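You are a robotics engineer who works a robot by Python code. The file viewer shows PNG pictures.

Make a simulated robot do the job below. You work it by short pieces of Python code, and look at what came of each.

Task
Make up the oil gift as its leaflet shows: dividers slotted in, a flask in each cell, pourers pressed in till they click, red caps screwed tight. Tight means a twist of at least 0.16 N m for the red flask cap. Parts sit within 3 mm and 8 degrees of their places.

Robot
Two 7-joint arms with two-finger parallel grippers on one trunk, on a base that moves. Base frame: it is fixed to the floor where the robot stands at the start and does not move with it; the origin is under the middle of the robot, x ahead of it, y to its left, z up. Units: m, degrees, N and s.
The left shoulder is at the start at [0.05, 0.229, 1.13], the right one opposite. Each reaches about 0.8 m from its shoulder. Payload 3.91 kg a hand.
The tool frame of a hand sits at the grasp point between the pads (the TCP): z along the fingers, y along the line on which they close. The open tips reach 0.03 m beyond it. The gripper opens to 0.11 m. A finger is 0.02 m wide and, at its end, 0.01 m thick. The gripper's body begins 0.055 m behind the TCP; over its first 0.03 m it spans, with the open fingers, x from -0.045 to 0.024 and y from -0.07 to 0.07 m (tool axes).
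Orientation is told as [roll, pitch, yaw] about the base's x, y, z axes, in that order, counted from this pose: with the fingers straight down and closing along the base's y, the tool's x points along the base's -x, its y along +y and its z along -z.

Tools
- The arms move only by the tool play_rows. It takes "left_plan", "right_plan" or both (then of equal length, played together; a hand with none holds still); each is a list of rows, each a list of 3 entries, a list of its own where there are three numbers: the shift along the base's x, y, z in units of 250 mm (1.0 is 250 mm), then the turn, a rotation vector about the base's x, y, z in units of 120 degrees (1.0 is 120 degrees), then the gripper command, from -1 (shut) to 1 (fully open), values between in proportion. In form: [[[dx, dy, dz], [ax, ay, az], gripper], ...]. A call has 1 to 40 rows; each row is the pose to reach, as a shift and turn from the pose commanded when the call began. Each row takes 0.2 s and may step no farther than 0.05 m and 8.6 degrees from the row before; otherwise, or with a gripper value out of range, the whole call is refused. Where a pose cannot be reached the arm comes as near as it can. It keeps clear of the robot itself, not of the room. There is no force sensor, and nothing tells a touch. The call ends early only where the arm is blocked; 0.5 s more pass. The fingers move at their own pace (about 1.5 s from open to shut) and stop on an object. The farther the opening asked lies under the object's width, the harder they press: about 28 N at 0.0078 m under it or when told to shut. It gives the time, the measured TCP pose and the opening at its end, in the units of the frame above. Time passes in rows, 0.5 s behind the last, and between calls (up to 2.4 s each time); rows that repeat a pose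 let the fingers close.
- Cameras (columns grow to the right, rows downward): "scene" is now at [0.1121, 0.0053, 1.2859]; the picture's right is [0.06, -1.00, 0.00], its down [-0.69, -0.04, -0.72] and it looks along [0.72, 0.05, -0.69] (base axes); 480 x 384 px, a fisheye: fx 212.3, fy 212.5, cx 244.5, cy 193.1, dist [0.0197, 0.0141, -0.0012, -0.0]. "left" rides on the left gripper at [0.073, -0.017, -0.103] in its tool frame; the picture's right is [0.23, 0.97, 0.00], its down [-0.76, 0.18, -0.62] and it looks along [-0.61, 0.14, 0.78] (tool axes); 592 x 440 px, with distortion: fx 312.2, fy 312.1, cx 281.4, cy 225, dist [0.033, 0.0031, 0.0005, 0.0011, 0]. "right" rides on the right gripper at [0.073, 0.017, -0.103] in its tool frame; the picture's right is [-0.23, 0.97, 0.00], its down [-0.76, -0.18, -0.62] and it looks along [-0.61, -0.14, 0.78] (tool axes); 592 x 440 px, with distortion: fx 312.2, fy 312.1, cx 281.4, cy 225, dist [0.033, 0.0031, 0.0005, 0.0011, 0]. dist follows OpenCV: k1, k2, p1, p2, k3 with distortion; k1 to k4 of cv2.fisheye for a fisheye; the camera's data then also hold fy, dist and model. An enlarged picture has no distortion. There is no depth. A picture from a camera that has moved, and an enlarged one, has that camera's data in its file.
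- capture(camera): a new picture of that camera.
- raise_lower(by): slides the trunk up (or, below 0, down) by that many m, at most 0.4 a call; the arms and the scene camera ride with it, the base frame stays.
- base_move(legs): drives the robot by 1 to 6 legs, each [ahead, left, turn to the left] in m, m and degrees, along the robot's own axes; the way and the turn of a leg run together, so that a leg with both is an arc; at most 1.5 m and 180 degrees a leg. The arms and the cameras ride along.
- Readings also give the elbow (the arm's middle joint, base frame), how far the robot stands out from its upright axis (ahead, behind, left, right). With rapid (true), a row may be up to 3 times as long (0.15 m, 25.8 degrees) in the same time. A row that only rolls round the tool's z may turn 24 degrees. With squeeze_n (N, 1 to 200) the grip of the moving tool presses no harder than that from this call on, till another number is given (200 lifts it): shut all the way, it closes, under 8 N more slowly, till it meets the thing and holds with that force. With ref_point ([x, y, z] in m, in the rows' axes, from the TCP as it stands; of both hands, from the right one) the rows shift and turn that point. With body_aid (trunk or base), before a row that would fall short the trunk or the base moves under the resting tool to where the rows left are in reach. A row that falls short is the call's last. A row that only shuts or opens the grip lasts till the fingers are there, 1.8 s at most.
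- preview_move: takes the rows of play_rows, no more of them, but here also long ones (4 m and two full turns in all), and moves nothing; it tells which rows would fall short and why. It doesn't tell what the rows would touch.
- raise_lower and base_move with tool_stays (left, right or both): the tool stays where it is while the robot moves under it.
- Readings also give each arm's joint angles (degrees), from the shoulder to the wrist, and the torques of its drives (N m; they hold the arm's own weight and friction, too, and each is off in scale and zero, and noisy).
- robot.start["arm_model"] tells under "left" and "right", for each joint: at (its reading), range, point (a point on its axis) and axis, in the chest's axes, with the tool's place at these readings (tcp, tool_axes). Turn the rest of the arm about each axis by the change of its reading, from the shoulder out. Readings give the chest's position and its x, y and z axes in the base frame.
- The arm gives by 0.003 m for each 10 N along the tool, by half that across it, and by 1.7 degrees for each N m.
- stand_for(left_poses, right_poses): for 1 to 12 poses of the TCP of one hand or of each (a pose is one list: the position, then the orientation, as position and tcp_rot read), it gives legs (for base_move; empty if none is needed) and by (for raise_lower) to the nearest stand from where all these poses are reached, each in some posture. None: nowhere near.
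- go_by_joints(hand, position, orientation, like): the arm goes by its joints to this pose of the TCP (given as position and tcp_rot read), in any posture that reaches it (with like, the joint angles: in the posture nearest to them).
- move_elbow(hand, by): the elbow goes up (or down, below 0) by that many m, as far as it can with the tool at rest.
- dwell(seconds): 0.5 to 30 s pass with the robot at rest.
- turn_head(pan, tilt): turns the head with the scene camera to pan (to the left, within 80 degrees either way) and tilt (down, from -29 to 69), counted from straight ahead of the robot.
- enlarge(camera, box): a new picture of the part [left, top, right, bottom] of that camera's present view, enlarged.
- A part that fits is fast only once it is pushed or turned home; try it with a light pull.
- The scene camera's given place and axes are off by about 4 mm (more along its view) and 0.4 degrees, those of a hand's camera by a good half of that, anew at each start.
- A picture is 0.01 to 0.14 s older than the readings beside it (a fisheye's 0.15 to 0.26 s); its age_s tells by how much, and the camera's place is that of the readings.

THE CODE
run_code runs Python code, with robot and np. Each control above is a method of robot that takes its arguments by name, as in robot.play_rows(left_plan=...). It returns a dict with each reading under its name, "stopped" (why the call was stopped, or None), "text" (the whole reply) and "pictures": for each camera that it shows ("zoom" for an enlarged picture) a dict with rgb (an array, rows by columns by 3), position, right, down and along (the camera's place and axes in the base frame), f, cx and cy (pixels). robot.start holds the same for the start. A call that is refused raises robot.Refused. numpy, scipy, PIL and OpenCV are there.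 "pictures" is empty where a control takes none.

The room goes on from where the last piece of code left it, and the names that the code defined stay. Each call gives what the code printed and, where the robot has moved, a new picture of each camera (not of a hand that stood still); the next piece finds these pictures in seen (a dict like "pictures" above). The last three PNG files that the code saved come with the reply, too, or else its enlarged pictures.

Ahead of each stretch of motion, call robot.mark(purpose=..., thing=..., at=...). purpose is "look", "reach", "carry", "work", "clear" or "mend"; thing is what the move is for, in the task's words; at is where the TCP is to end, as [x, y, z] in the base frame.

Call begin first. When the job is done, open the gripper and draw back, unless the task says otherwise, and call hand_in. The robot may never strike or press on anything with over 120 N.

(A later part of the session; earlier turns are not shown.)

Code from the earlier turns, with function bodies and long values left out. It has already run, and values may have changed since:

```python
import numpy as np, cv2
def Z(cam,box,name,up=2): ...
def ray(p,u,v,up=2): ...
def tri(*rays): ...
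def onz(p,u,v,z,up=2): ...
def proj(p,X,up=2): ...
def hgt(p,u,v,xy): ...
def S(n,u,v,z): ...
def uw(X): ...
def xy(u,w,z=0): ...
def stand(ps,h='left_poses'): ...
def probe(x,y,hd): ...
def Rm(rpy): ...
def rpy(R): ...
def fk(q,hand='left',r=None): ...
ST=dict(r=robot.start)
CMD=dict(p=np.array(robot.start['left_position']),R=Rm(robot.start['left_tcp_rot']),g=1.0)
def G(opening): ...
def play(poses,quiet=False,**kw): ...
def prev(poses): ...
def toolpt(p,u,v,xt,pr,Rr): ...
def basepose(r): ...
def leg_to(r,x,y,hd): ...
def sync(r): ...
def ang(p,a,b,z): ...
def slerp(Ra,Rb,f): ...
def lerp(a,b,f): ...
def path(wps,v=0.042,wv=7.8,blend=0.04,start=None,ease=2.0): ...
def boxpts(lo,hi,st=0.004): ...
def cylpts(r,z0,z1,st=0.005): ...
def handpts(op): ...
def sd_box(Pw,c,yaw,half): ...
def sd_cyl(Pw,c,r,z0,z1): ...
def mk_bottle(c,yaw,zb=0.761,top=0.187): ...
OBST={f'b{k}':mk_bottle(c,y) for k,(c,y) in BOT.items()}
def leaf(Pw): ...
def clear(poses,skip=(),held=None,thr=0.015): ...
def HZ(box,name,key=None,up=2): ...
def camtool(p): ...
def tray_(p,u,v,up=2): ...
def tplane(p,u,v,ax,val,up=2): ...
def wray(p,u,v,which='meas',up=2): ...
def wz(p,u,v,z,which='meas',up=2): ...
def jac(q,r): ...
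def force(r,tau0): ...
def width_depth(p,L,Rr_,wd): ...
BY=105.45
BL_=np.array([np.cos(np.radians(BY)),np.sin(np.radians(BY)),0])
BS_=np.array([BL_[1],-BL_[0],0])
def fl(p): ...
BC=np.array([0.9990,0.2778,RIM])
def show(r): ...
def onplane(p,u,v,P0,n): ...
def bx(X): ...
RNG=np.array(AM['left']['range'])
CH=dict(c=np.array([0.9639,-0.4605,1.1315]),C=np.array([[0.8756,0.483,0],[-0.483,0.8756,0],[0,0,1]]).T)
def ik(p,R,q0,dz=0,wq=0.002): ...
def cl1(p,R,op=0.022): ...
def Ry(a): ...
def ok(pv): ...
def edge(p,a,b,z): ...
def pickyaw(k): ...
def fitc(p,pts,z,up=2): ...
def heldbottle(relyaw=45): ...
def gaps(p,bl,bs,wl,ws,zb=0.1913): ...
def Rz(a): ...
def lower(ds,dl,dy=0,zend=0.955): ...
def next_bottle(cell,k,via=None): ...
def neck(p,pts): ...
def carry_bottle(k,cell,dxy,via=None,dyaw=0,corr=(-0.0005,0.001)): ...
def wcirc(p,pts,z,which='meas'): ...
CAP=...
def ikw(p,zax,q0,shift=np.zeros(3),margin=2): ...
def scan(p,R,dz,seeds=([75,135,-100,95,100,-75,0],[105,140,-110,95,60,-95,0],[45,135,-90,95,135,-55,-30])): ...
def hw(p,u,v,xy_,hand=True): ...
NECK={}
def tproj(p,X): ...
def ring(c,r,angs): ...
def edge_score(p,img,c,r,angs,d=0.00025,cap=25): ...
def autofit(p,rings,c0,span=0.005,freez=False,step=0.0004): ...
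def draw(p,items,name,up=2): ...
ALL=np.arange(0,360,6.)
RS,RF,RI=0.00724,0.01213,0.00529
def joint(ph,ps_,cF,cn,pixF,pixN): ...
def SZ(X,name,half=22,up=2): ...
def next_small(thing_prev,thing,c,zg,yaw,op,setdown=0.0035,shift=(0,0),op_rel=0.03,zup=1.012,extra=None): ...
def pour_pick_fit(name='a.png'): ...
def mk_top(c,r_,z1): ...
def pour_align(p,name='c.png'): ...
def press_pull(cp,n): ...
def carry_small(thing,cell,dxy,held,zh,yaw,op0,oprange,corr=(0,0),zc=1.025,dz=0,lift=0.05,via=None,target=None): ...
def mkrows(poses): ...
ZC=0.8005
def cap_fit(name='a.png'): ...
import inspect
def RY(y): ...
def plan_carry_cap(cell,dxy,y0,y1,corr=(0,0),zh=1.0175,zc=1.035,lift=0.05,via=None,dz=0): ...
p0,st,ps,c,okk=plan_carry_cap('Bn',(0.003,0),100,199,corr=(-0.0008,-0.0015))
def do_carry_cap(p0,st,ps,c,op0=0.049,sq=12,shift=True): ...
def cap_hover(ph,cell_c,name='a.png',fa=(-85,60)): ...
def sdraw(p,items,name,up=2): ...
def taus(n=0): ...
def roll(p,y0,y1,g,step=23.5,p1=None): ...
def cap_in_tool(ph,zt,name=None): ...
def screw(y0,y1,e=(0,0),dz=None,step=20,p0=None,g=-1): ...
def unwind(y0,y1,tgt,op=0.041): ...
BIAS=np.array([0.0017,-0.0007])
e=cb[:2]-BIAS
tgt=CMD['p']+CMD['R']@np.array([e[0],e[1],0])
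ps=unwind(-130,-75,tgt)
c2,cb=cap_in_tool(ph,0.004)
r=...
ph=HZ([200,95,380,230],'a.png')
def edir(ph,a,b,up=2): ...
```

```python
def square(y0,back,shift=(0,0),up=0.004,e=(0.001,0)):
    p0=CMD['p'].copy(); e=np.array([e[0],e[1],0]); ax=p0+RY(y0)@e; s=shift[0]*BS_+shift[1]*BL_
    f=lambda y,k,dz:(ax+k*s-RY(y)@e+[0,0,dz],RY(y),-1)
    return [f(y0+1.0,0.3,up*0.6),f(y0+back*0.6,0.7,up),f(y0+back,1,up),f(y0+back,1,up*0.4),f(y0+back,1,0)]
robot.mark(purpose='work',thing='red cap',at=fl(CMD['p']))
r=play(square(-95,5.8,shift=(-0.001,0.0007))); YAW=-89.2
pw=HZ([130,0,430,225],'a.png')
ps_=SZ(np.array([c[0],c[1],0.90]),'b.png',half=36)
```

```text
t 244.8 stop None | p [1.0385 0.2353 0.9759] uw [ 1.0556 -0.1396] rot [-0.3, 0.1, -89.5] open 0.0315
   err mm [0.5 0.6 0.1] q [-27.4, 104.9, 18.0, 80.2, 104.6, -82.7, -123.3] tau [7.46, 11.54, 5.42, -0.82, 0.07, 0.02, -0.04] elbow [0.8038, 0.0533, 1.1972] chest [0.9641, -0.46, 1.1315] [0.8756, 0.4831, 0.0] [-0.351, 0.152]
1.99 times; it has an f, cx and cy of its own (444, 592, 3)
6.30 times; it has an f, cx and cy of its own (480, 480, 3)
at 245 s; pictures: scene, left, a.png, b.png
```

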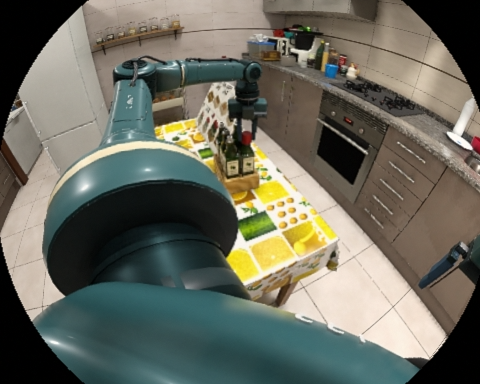

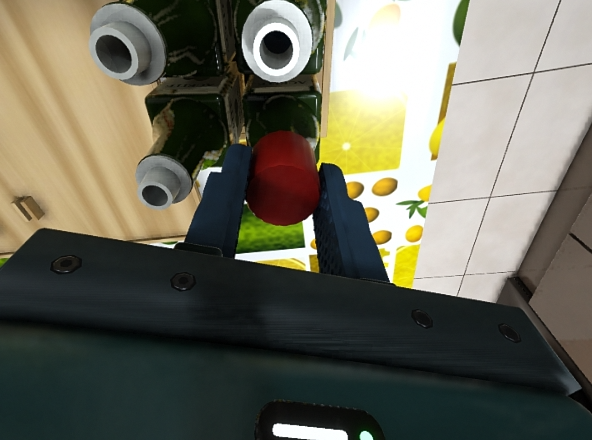

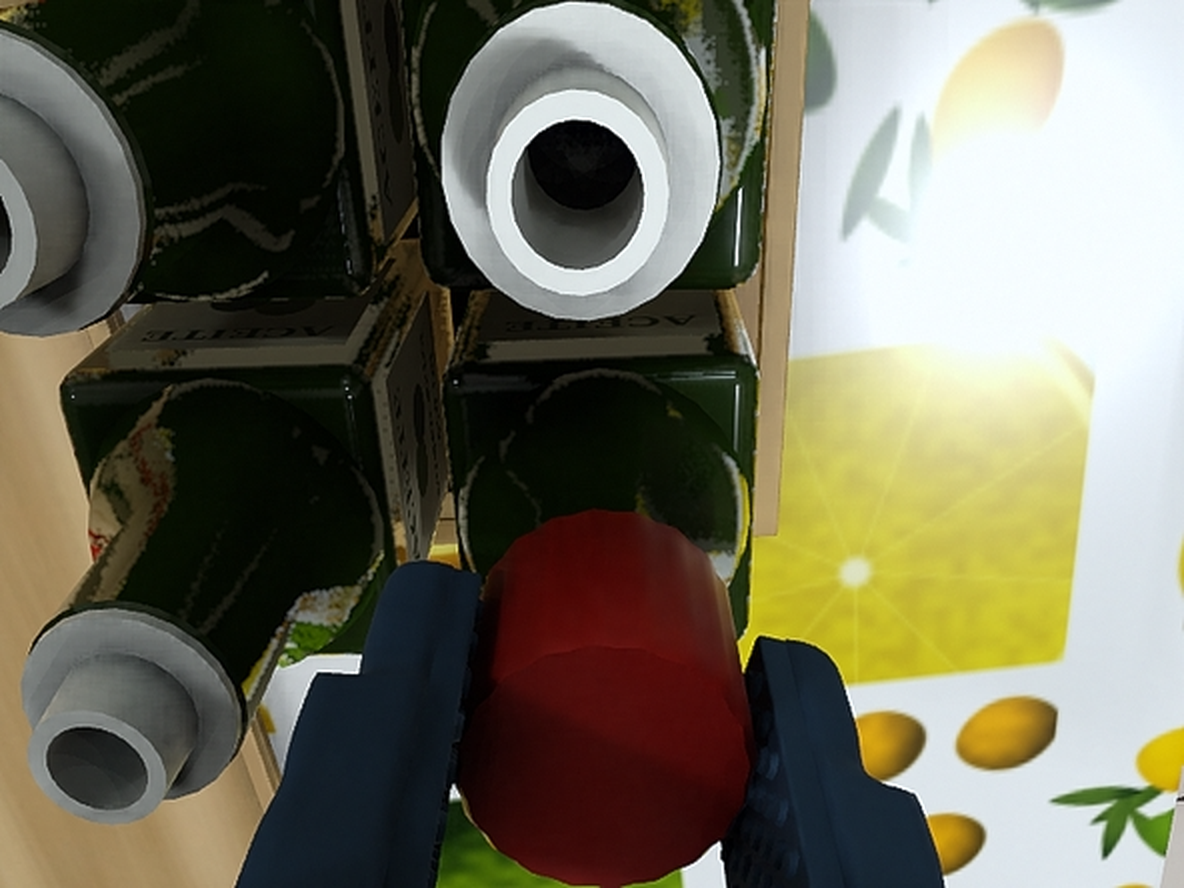

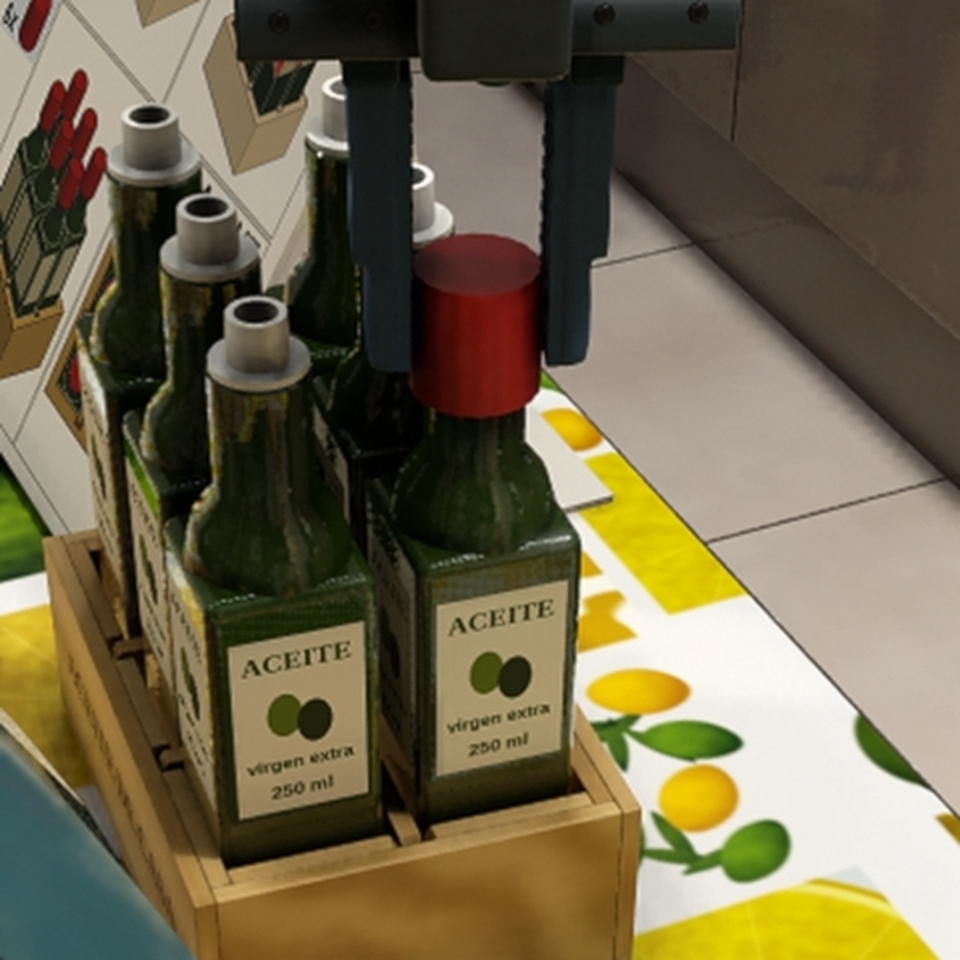

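```python
def ypath(wps,y0,start=None,wv=14,ease=2.0,v=0.042):
    """wps: (p, yaw, g, speed, blend); legs are kept under 170 degrees"""
    return path([(w[0],RY(w[1]))+tuple(w[2:]) for w in wps],wv=wv,start=start,ease=ease,v=v)
def plan_next_cap(k,y0,y1,op=0.050,op_rel=0.041,zup=1.018,extra=None,wv=14,zg=None,down=0.0008):
    zg=ZC if zg is None else zg
    cxy=np.array(CAP[k][:2]); c3=np.r_[cxy,zg]
    p0=CMD['p']-np.array([0,0,down]); R_=CMD['R']; s1=(p0,R_,G(op_rel))
    rel=[s1]+path([(np.array([p0[0],p0[1],zup]),R_,G(op_rel))],start=s1,ease=1.2)
    app=BC-0.125*BS_+np.clip((p0-BC)@BL_,-0.055,0.055)*BL_
    Y=lambda f:y0+(y1-y0)*f
    wp=[]
    if (app-c3)@BS_>0.03: wp+=[(np.array([app[0],app[1],zup+0.012]),Y(0.4),G(op),None,0.05)]+(extra or [])
    else: wp+=[(np.array([cxy[0],cxy[1],zup+0.012]),Y(0.6),G(op),None,0.035)]
    wp+=[(c3+[0,0,0.06],y1,G(op),None,0.025),(c3,y1,G(op),0.025)]
    ps=ypath(wp,y0,start=rel[-1],wv=wv)
    sv=dict(CMD); CMD.update(p=rel[-1][0],R=rel[-1][1],g=rel[-1][2]); clear(ps,thr=0.015); CMD.update(sv)
    pv=prev(rel+ps)
    return rel,ps,ok(pv)
def do_next_cap(rel,ps):
    robot.mark(purpose='clear',thing='red cap',at=fl(rel[-1][0])); r=play(rel,quiet=True)
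    if r['stopped']: return r
    robot.mark(purpose='reach',thing='red cap',at=fl(ps[-1][0])); return play(ps)
def capped(cell,p): OBST['top'+cell]=mk_top(np.array([p[0],p[1]]),0.0165,0.973)
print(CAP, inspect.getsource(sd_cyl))
capped('Bn',[1.0385,0.2355])
OBST.pop('capD')
for k in 'ABCDE': print(k,bx(np.r_[CAP[k][:2],0.8]))
rel,ps,okk=plan_next_cap('D',-89.2,65)
print(okk,len(rel),len(ps))
```

```text
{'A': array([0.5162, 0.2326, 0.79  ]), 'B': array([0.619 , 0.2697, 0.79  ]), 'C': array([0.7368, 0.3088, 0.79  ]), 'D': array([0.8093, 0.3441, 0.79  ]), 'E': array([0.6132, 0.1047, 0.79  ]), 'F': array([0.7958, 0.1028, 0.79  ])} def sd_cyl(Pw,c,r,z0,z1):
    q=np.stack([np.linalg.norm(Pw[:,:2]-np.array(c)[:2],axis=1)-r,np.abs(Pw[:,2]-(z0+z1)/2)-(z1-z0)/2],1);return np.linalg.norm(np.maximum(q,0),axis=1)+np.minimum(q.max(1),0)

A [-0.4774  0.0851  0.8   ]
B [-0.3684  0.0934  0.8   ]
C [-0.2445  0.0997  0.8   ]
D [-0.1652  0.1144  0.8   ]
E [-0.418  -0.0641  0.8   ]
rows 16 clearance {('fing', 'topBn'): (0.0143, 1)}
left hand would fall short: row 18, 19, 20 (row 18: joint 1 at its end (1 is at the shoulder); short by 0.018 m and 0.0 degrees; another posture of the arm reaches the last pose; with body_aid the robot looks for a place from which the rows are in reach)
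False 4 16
at 245 s; pictures: scene
```

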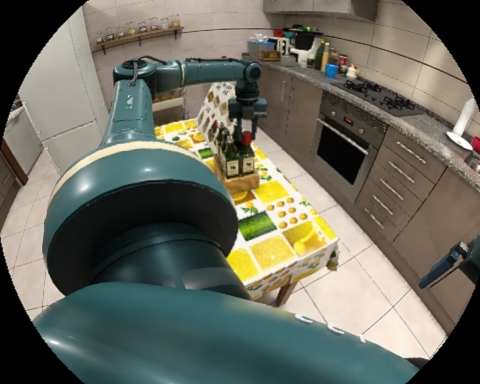

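```python
print(RNG, CH)
q0=ST['r']['left_joint angles']
def iks(p,yaw,dz,q0):
    q0=np.array(q0,float); q0[6]=0
    q,e,el=ik(np.array(p),RY(yaw),q0,dz=dz); return q,e,el
for dz in (0,-0.04,-0.08,-0.12):
    print('dz',dz)
    for k in 'DCBEA':
        print('  ',k,*iks(np.r_[CAP[k][:2],ZC],70,dz,[-30,115,-20,70,120,-60,0]))
    for k in ('Bf','Ff','Fn'):
        for z in (0.975,1.035):
            print('  ',k,z,*iks(np.r_[NECK[k][:2],z],60,dz,[-30,110,10,70,110,-80,0]))
```

```text
[[ -66.  170.]
 [ -23.  147.]
 [-147.  147.]
 [   2.  144.]
 [-164.  164.]
 [-115.  115.]
 [-172.  172.]] {'c': array([ 0.9639, -0.4605,  1.1315]), 'C': array([[ 0.8756, -0.483 ,  0.    ],
       [ 0.483 ,  0.8756,  0.    ],
       [ 0.    ,  0.    ,  1.    ]])}
dz 0
   D [-65. 102.   0.  42. 151. -54. -18.] 13.8 [0.812 0.063 1.142]
   C [-28.  94. -31.  41. 142. -59. -23.] 0.0 [0.765 0.045 1.132]
   B [  55.   95. -131.   35.  163.  -59.  -43.] 0.4 [0.731 0.027 1.128]
   E [  42.  123. -119.   88.  148.  -31.  -36.] 0.0 [ 0.671 -0.053  1.24 ]
   A [ 137.  110. -118.    8.   71.  -77.  -55.] 6.0 [ 0.705 -0.002  1.06 ]
   Bf 0.975 [-57. 119.  23.  38. 129. -81.  -4.] 0.0 [0.892 0.067 1.201]
   Bf 1.035 [-53. 122.  23.  33. 128. -89.  -6.] 0.0 [0.899 0.062 1.22 ]
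   Ff 0.975 [-38. 109.  14.  52. 118. -81.  -1.] 0.0 [0.827 0.058 1.205]
   Ff 1.035 [-32. 113.  14.  48. 118. -88.  -2.] 0.0 [0.832 0.053 1.225]
   Fn 0.975 [ -2. 116. -22.  88. 118. -70.  19.] 0.0 [0.78  0.022 1.258]
   Fn 1.035 [  3. 117. -18.  85. 119. -80.  19.] 0.0 [0.772 0.014 1.268]
dz -0.04
   D [-65. 104.   1.  35. 152. -64. -20.] 1.3 [0.82  0.065 1.106]
   C [-15. 101. -49.  46. 151. -59. -25.] 0.0 [0.77  0.045 1.13 ]
   B [  28.  101. -103.   41.  163.  -60.  -43.] 0.1 [0.729 0.023 1.123]
   E [  39.  129. -114.   91.  145.  -35.  -34.] 0.0 [ 0.67  -0.072  1.227]
   A [ 122.  109. -120.   11.   88.  -80.  -53.] 0.9 [ 0.696 -0.005  1.04 ]
   Bf 0.975 [-54. 121.  23.  36. 128. -86.  -5.] 0.0 [0.895 0.064 1.174]
   Bf 1.035 [-53. 125.  24.  26. 129. -95.  -8.] 0.1 [0.914 0.059 1.188]
   Ff 0.975 [-34. 111.  14.  50. 117. -86.  -1.] 0.0 [0.829 0.055 1.178]
   Ff 1.035 [-32. 116.  15.  44. 118. -93.  -4.] 0.0 [0.841 0.05  1.199]
   Fn 0.975 [  2. 117. -19.  86. 119. -76.  19.] 0.0 [0.775 0.016 1.226]
   Fn 1.035 [  5. 117. -12.  82. 117. -88.  19.] 0.0 [0.77  0.012 1.228]
dz -0.08
   D [-44. 101.  -3.  38. 135. -70. -15.] 0.1 [0.799 0.057 1.08 ]
   C [ -6. 106. -57.  49. 150. -62. -24.] 0.0 [0.767 0.038 1.118]
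   B [ 20. 106. -95.  44. 163. -62. -42.] 0.0 [0.729 0.018 1.113]
   E [  38.  135. -109.   93.  142.  -40.  -33.] 0.0 [ 0.671 -0.093  1.209]
   A [  91.  109. -122.   22.  120.  -79.  -50.] 0.2 [ 0.677 -0.017  1.04 ]
   Bf 0.975 [-52. 123.  23.  30. 128. -91.  -7.] 0.0 [0.905 0.06  1.145]
   Bf 1.035 [ -60.  130.   28.    8.  130. -103.  -16.] 1.5 [0.952 0.057 1.141]
   Ff 0.975 [-32. 114.  14.  46. 118. -91.  -3.] 0.0 [0.836 0.051 1.152]
   Ff 1.035 [-33. 119.  17.  37. 120. -98.  -7.] 0.0 [0.858 0.047 1.173]
   Fn 0.975 [  4. 117. -15.  84. 118. -84.  19.] 0.0 [0.771 0.012 1.189]
   Fn 1.035 [  4. 116.  -4.  78. 115. -96.  19.] 0.0 [0.771 0.013 1.188]
dz -0.12
   D [ 13.  87. -12.  40.  88. -89.  -8.] 0.2 [0.768 0.046 0.998]
   C [  0. 110. -59.  51. 148. -66. -23.] 0.0 [0.762 0.03  1.099]
   B [ 19. 111. -92.  46. 161. -66. -41.] 0.0 [0.728 0.01  1.096]
   E [  37.  140. -104.   94.  141.  -46.  -32.] 0.0 [ 0.672 -0.115  1.187]
   A [  72.  110. -114.   25.  130.  -80.  -49.] 0.1 [ 0.676 -0.019  1.032]
   Bf 0.975 [-55. 127.  26.  19. 129. -98. -11.] 0.1 [0.928 0.058 1.108]
   Bf 1.035 [ -55.  132.   26.    8.  129. -105.  -16.] 10.2 [0.952 0.05  1.119]
   Ff 0.975 [-32. 117.  16.  41. 119. -96.  -5.] 0.0 [0.848 0.049 1.126]
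   Ff 1.035 [ -39.  124.   20.   25.  122. -104.  -13.] 0.1 [0.887 0.046 1.141]
   Fn 0.975 [  5. 116.  -8.  81. 116. -92.  19.] 0.0 [0.77  0.013 1.148]
   Fn 1.035 [   1.  117.    4.   73.  115. -102.   18.] 0.0 [0.78  0.013 1.156]
at 245 s; pictures: none, as the robot has not moved
```

```python
def mk_cap(c): return lambda Pw: sd_cyl(Pw,c,0.0165,0.761,0.793)
OBST['capD']=mk_cap(CAP['D']); OBST.pop('capC')
for y1 in (70,):
    rel,ps,okk=plan_next_cap('C',-89.2,y1)
    print(y1,okk,len(rel),len(ps))
```

```text
rows 16 clearance {('fing', 'topBn'): (0.0143, 1)}
every row is in reach
70 True 4 16
at 245 s; pictures: scene
```

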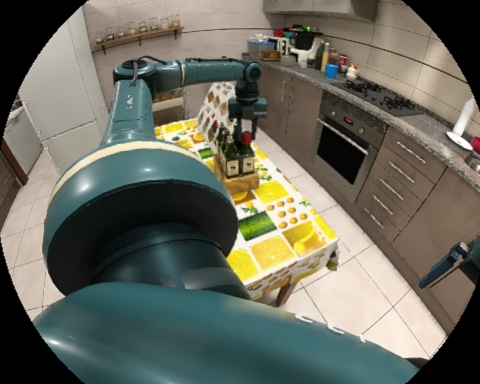

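```python
relB,psB,okB=plan_next_cap('C',-89.2,70,wv=7.8)
try:
    r=do_next_cap(rel,ps)
except robot.Refused as ex:
    print('refused',ex); r=play(psB)
YAW=70
ph=HZ([200,95,380,230],'a.png')
c2,cb=cap_in_tool(ph,r['left_position'][2]-0.7925,'a.png')
ps_=SZ(np.array([BC[0],BC[1],0.89]),'b.png',half=40)
```

```text
rows 25 clearance {('fing', 'topBn'): (0.0143, 1)}
every row is in reach
refused row 2 steps farther than a row can; nothing moved
t 251.5 stop None | p [0.7374 0.3082 0.7993] uw [0.7985 0.0332] rot [0.0, 0.0, 70.2] open 0.0498
   err mm [ 0.6 -0.6 -1.2] q [-29.4, 72.9, 30.1, 41.6, 80.5, -78.6, -14.8] tau [0.01, 14.66, 3.58, 1.5, 0.05, -0.02, -0.1] elbow [0.7315, 0.0145, 1.0527] chest [0.9641, -0.4601, 1.1311] [0.8756, 0.483, 0.0] [-0.351, 0.152]
3.30 times; it has an f, cx and cy of its own (444, 592, 3)
top [0.0014 0.0017 0.0068] 16.9 free [0.0018 0.0015 0.0062] 17.1 bottom [0.0015 0.0019 0.0377] 21.2
5.57 times; it has an f, cx and cy of its own (480, 480, 3)
at 252 s; pictures: scene, left, a.png, b.png
```

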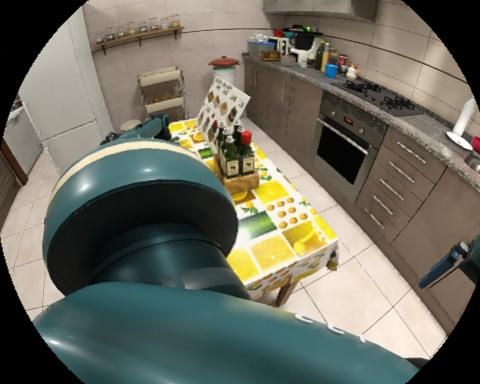

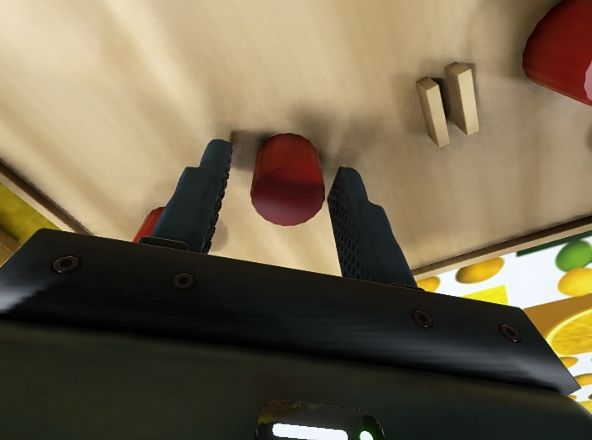

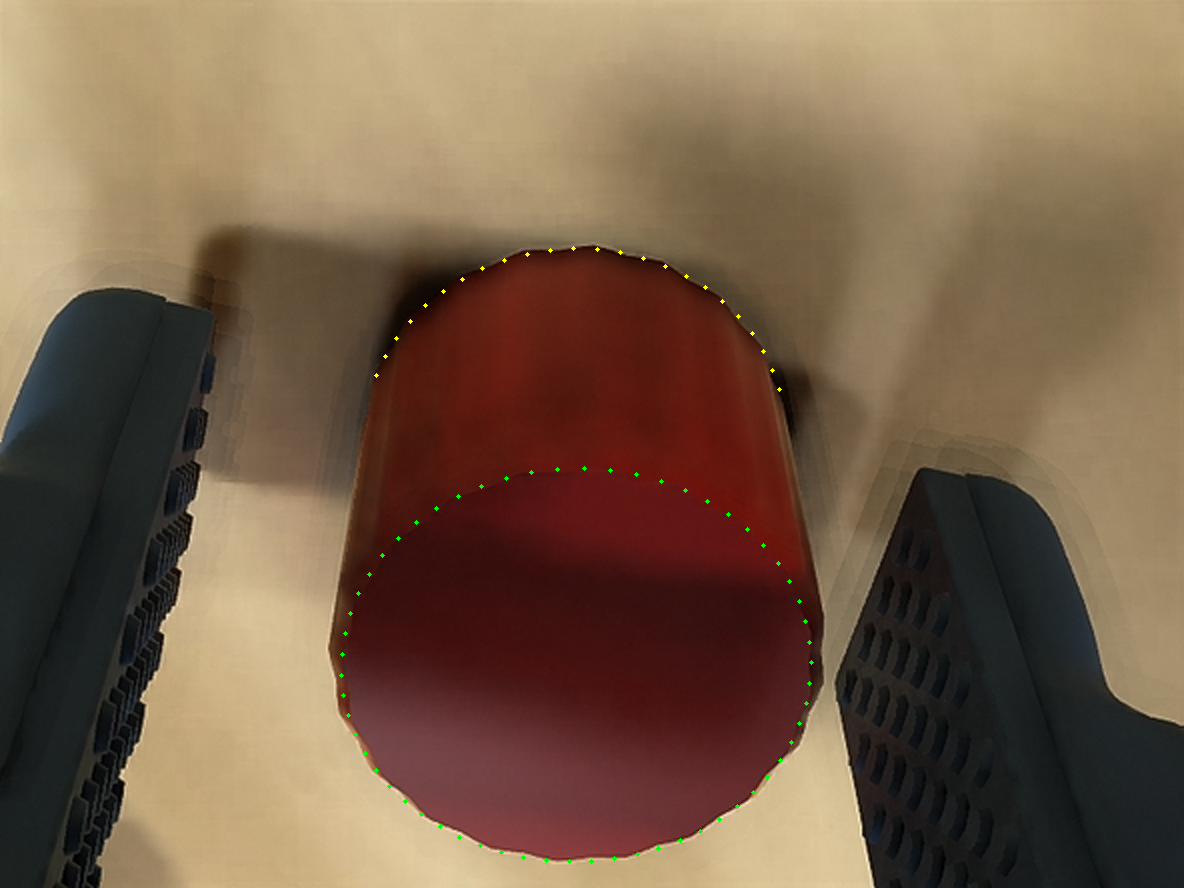

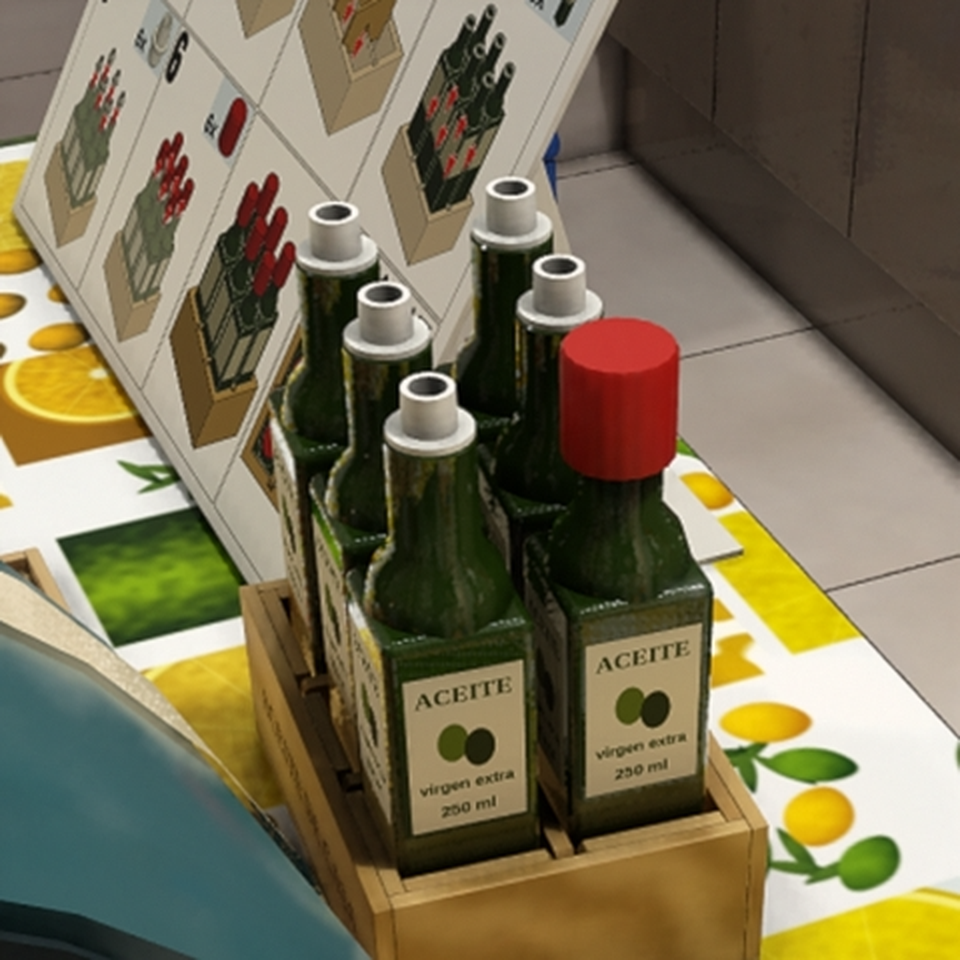

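```python
def ecc_of(c2,cb): return (c2[:2]+cb[:2])/2-BIAS
e=ecc_of(c2,cb); print(e)
p0,st,ps,c,okk=plan_carry_cap('Bf',e,70,212,corr=(-0.0008,-0.0015),zc=1.03)
if okk:
    r=do_carry_cap(p0,st,ps,c,op0=0.05,sq=22); YAW=212
    ph=HZ([200,95,380,230],'a.png')
    ps_=SZ(np.array([c[0],c[1],0.975]),'b.png',half=22)
```

```text
[-0.      0.0024]
rows 23 clearance {('held', 'topBf'): (0.0113, 23)}
every row is in reach
t 252.7 stop None | p [0.7357 0.3089 0.7995] uw [0.7972 0.0345] rot [-0.1, -0.1, 70.2] open 0.032
   err mm [ 1.1 -0.8 -1. ] q [-28.1, 73.1, 29.0, 40.2, 80.6, -78.5, -15.7] tau [0.06, 15.12, 3.48, 1.55, 0.02, -0.07, -0.03] elbow [0.7331, 0.0144, 1.0536] chest [0.9642, -0.4601, 1.1311] [0.8756, 0.483, 0.0] [-0.351, 0.152]
t 257.5 stop None | p [1.0113 0.3412 1.0169] uw [ 1.0669 -0.0308] rot [0.3, 0.3, -148.0] open 0.032
   err mm [ 3.1  1.  -0.6] q [-58.8, 116.4, 43.2, 35.9, 112.9, -90.4, 150.0] tau [8.61, 6.91, 2.89, -1.6, 0.0, 0.0, -0.12] elbow [0.8844, 0.0683, 1.1946] chest [0.9641, -0.4601, 1.1314] [0.8756, 0.4831, 0.0001] [-0.351, 0.152]
3.30 times; it has an f, cx and cy of its own (444, 592, 3)
8.43 times; it has an f, cx and cy of its own (480, 480, 3)
at 258 s; pictures: scene, left, a.png, b.png
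```

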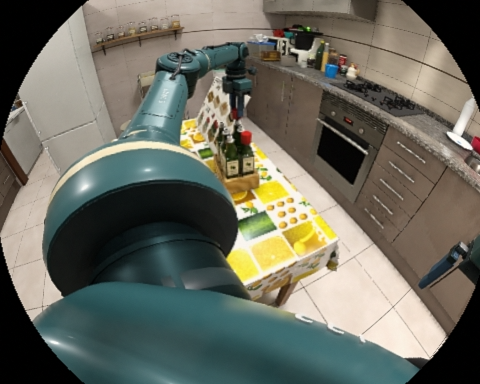

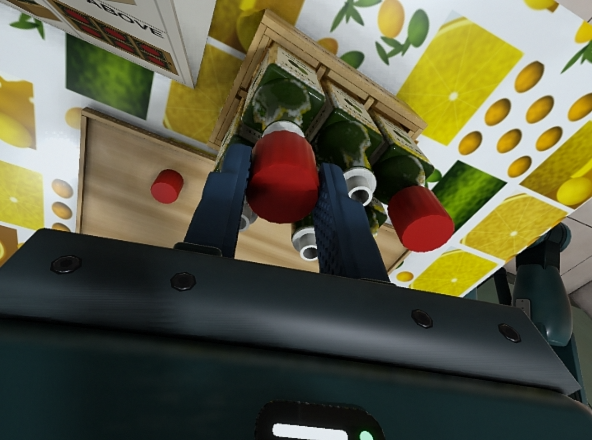

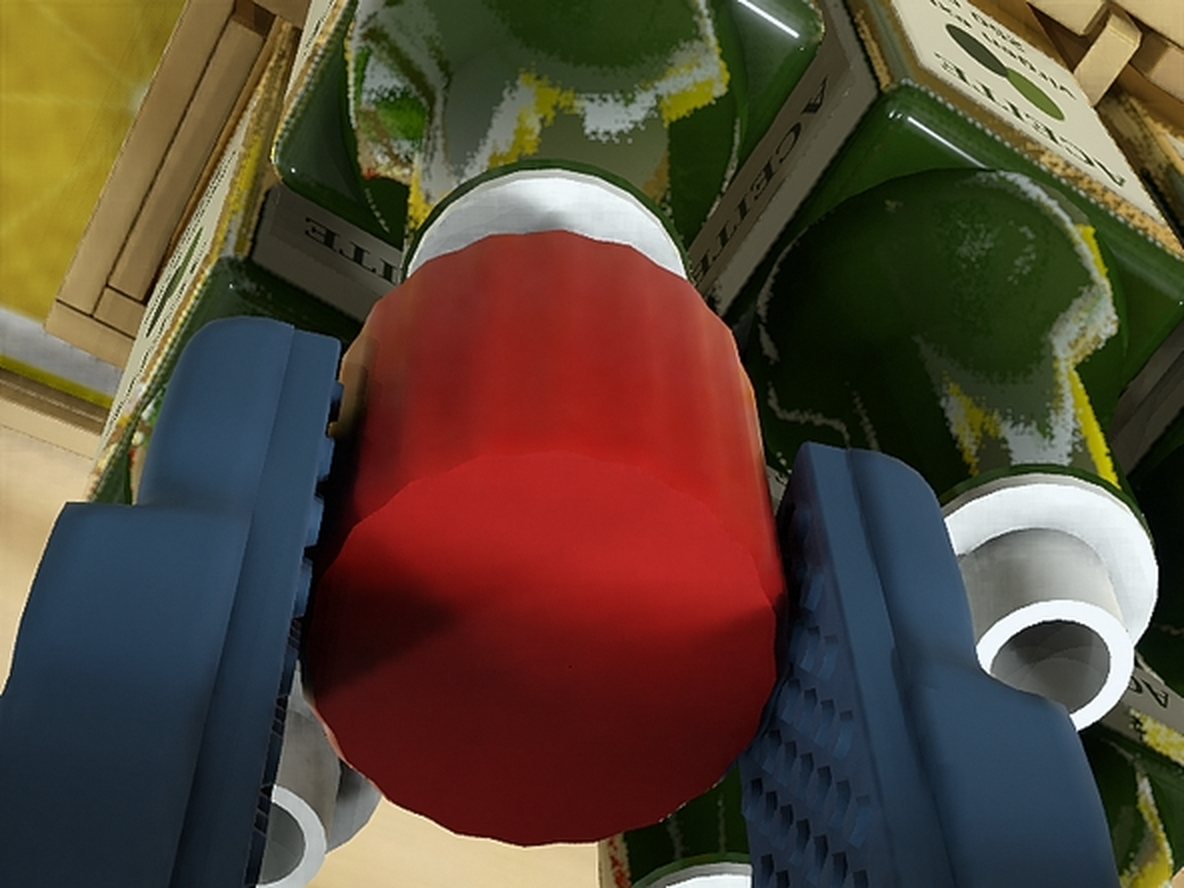

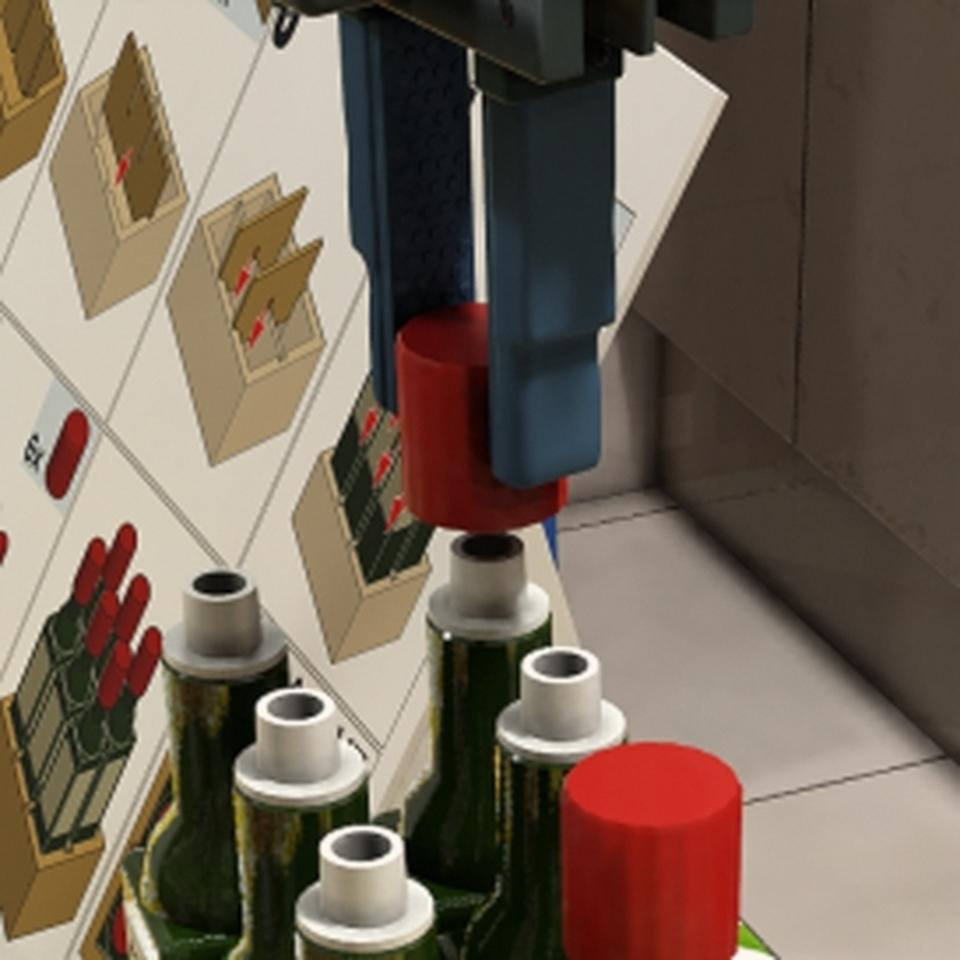

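```python
def hover_fit(ph,ps_,pixC,pixF,zt=0.007):
    c2,cb=cap_in_tool(ph,zt)
    zf=ph['meas'][0][2]-0.953
    cf,sf=autofit(ph,[(0,RF,np.arange(-70,50,4.))],[0.001,0,zf],span=0.005)
    draw(ph,[(c2,0.015,ALL,(0,255,0)),(cb,0.0161,np.arange(-80,60,6.),(255,255,0)),(cf,RF,np.arange(-90,90,6.),(0,128,255))],'a.png')
    print('flange',cf,sf,'hand-cam offset mm',((cf-cb)*1000).round(1))
    n=joint(ph,ps_,cb,cf,pixC,pixF)
    P_,R_=ph['meas']; off=np.array(pixC)-np.array(proj(ps_,P_+R_@cb))
    sdraw(ps_,[(P_+R_@cb,0.0161,(255,255,0),off),(P_+R_@n,RF,(0,128,255),off),(P_+R_@(n-[0,0,0.012]),RS,(255,0,255),off)],'b.png')
    return c2,cb,n
c2,cb,n=hover_fit(ph,ps_,(487,495),(489,604))
```

```text
top [ 0.002  -0.0009  0.007 ] 18.8 free [ 0.0024 -0.0011  0.0063] 19.3 bottom [ 0.0022 -0.0007  0.0378] 24.8
flange [ 0.0011 -0.0001  0.0639] 25.0 hand-cam offset mm [-1.   0.6 26.1]
neck in tool [ 0.0024 -0.0005  0.0609] pixel residual [2.8 0.9] offset mm [ 0.2  0.3 23.1] neck world [0.0313 0.0587 0.956 ]
at 258 s; pictures: a.png, b.png
```

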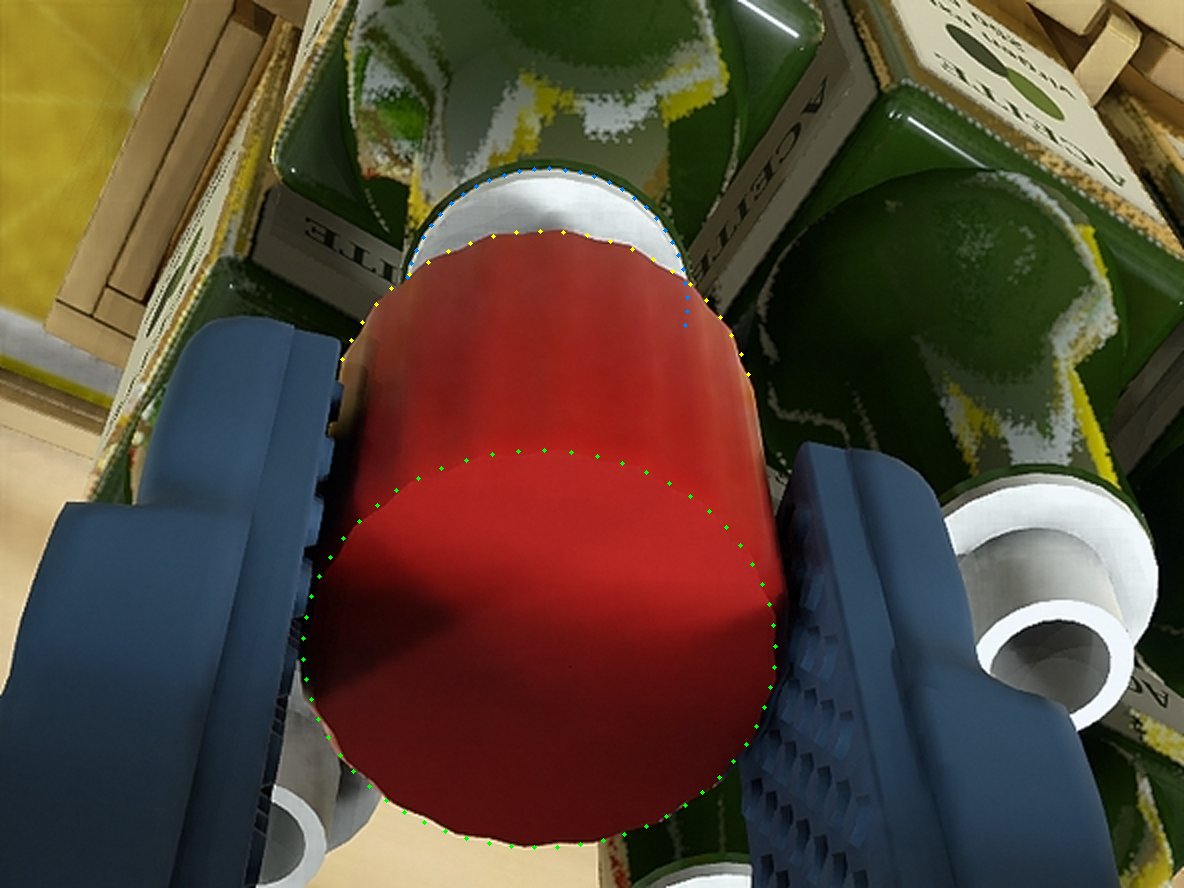

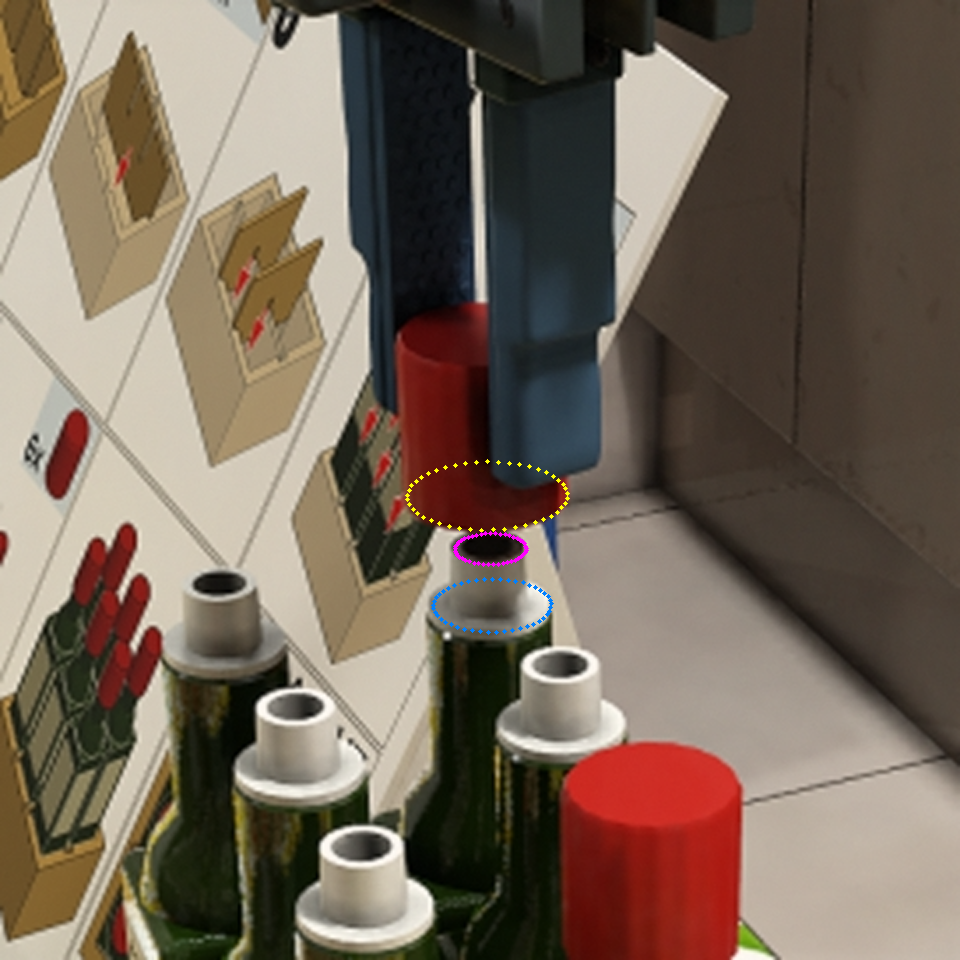

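```python
def set_on(off,gap,y0,y1,pre=0.0028):
    """off: neck minus cap in the tool's x,y; gap: cap bottom to flange"""
    pa=CMD['p']+CMD['R']@np.array([off[0],off[1],0]); zc_=CMD['p'][2]-gap-0.0101
    P=lambda z:np.array([pa[0],pa[1],z])
    ps=path([(P(zc_+0.02),RY(y1),-1,0.008,0.003),(P(zc_+0.002),RY(y1),-1,0.005,0.001),(P(zc_-pre),RY(y1),-1,0.003)],ease=1.0)
    tau0=ST['r']['left_joint torques']
    robot.mark(purpose='carry',thing='red cap',at=fl(P(zc_)))
    r=play(ps); f=force(r,tau0); print('expected contact z',round(zc_,4),'force',f)
    return r,f,zc_
def stroke(y0,y1,e=(0,0),dz=None,step=23):
    ps=screw(y0,y1,e=e,dz=dz,step=step)
    pv=robot.preview_move(left_plan=mkrows(ps))
    if not ok(pv): print(pv['text']); return None
    robot.mark(purpose='work',thing='red cap',at=fl(ps[-1][0]))
    return play(ps)
print(bx(CMD['p']))
clear(screw(224,-104,p0=np.r_[CMD['p'][:2],0.978],g=G(0.041)),skip=('topBf','inBf'),thr=0.012)
r,f,zc_=set_on((-0.0002,0.0004),0.0232,212,224); YAW=224
ps0=SZ(np.array([c[0],c[1],0.94]),'c.png',half=28)
if not r['stopped'] and -11<f[2]<-1.5:
    y1=YAW-(r['left_joint angles'][6]+166)
    r2=stroke(YAW,y1,e=(0.0005,0),dz=-0.001)
    if r2: YAW=y1
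print('YAW',YAW)
ph=HZ([200,95,380,230],'a.png')
ps_=SZ(np.array([c[0],c[1],0.94]),'b.png',half=28)
```

```text
[0.0255 0.0577 1.0175]
rows 18 clearance {('fing', 'inFf'): (0.0073, 15), ('fing', 'inBm'): (0.0101, 1), ('fing', 'topFf'): (0.0075, 17), ('fing', 'topBm'): (0.0083, 13)}
t 259.3 stop None | p [1.0096 0.3394 0.9831] uw [ 1.0646 -0.0319] rot [-0.2, 0.2, -136.1] open 0.032
   err mm [ 1.3 -0.3  1.7] q [-57.7, 116.6, 32.3, 39.3, 120.5, -83.7, 162.1] tau [6.64, 6.6, 2.02, -2.29, 0.05, -0.14, -0.13] elbow [0.8834, 0.0682, 1.1938] chest [0.963, -0.4608, 1.13] [0.8756, 0.483, 0.0003] [-0.351, 0.152]
expected contact z 0.9842 force [-0.5 -0.2 -3. ]
7.64 times; it has an f, cx and cy of its own (480, 480, 3)
t 262.8 stop None | p [1.0104 0.3402 0.981 ] uw [ 1.0657 -0.0315] rot [-0.3, 0.0, -104.0] open 0.032
   err mm [1.9 0.6 0.6] q [-60.7, 115.4, 38.7, 39.1, 116.5, -84.7, -165.2] tau [7.18, 6.32, 2.46, -1.84, 0.03, -0.2, -0.12] elbow [0.8805, 0.0694, 1.1909] chest [0.9657, -0.4612, 1.1325] [0.8756, 0.483, 0.0001] [-0.351, 0.152]
YAW -104.10000000000002
3.30 times; it has an f, cx and cy of its own (444, 592, 3)
7.66 times; it has an f, cx and cy of its own (480, 480, 3)
at 263 s; pictures: scene, left, c.png, a.png, b.png
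```

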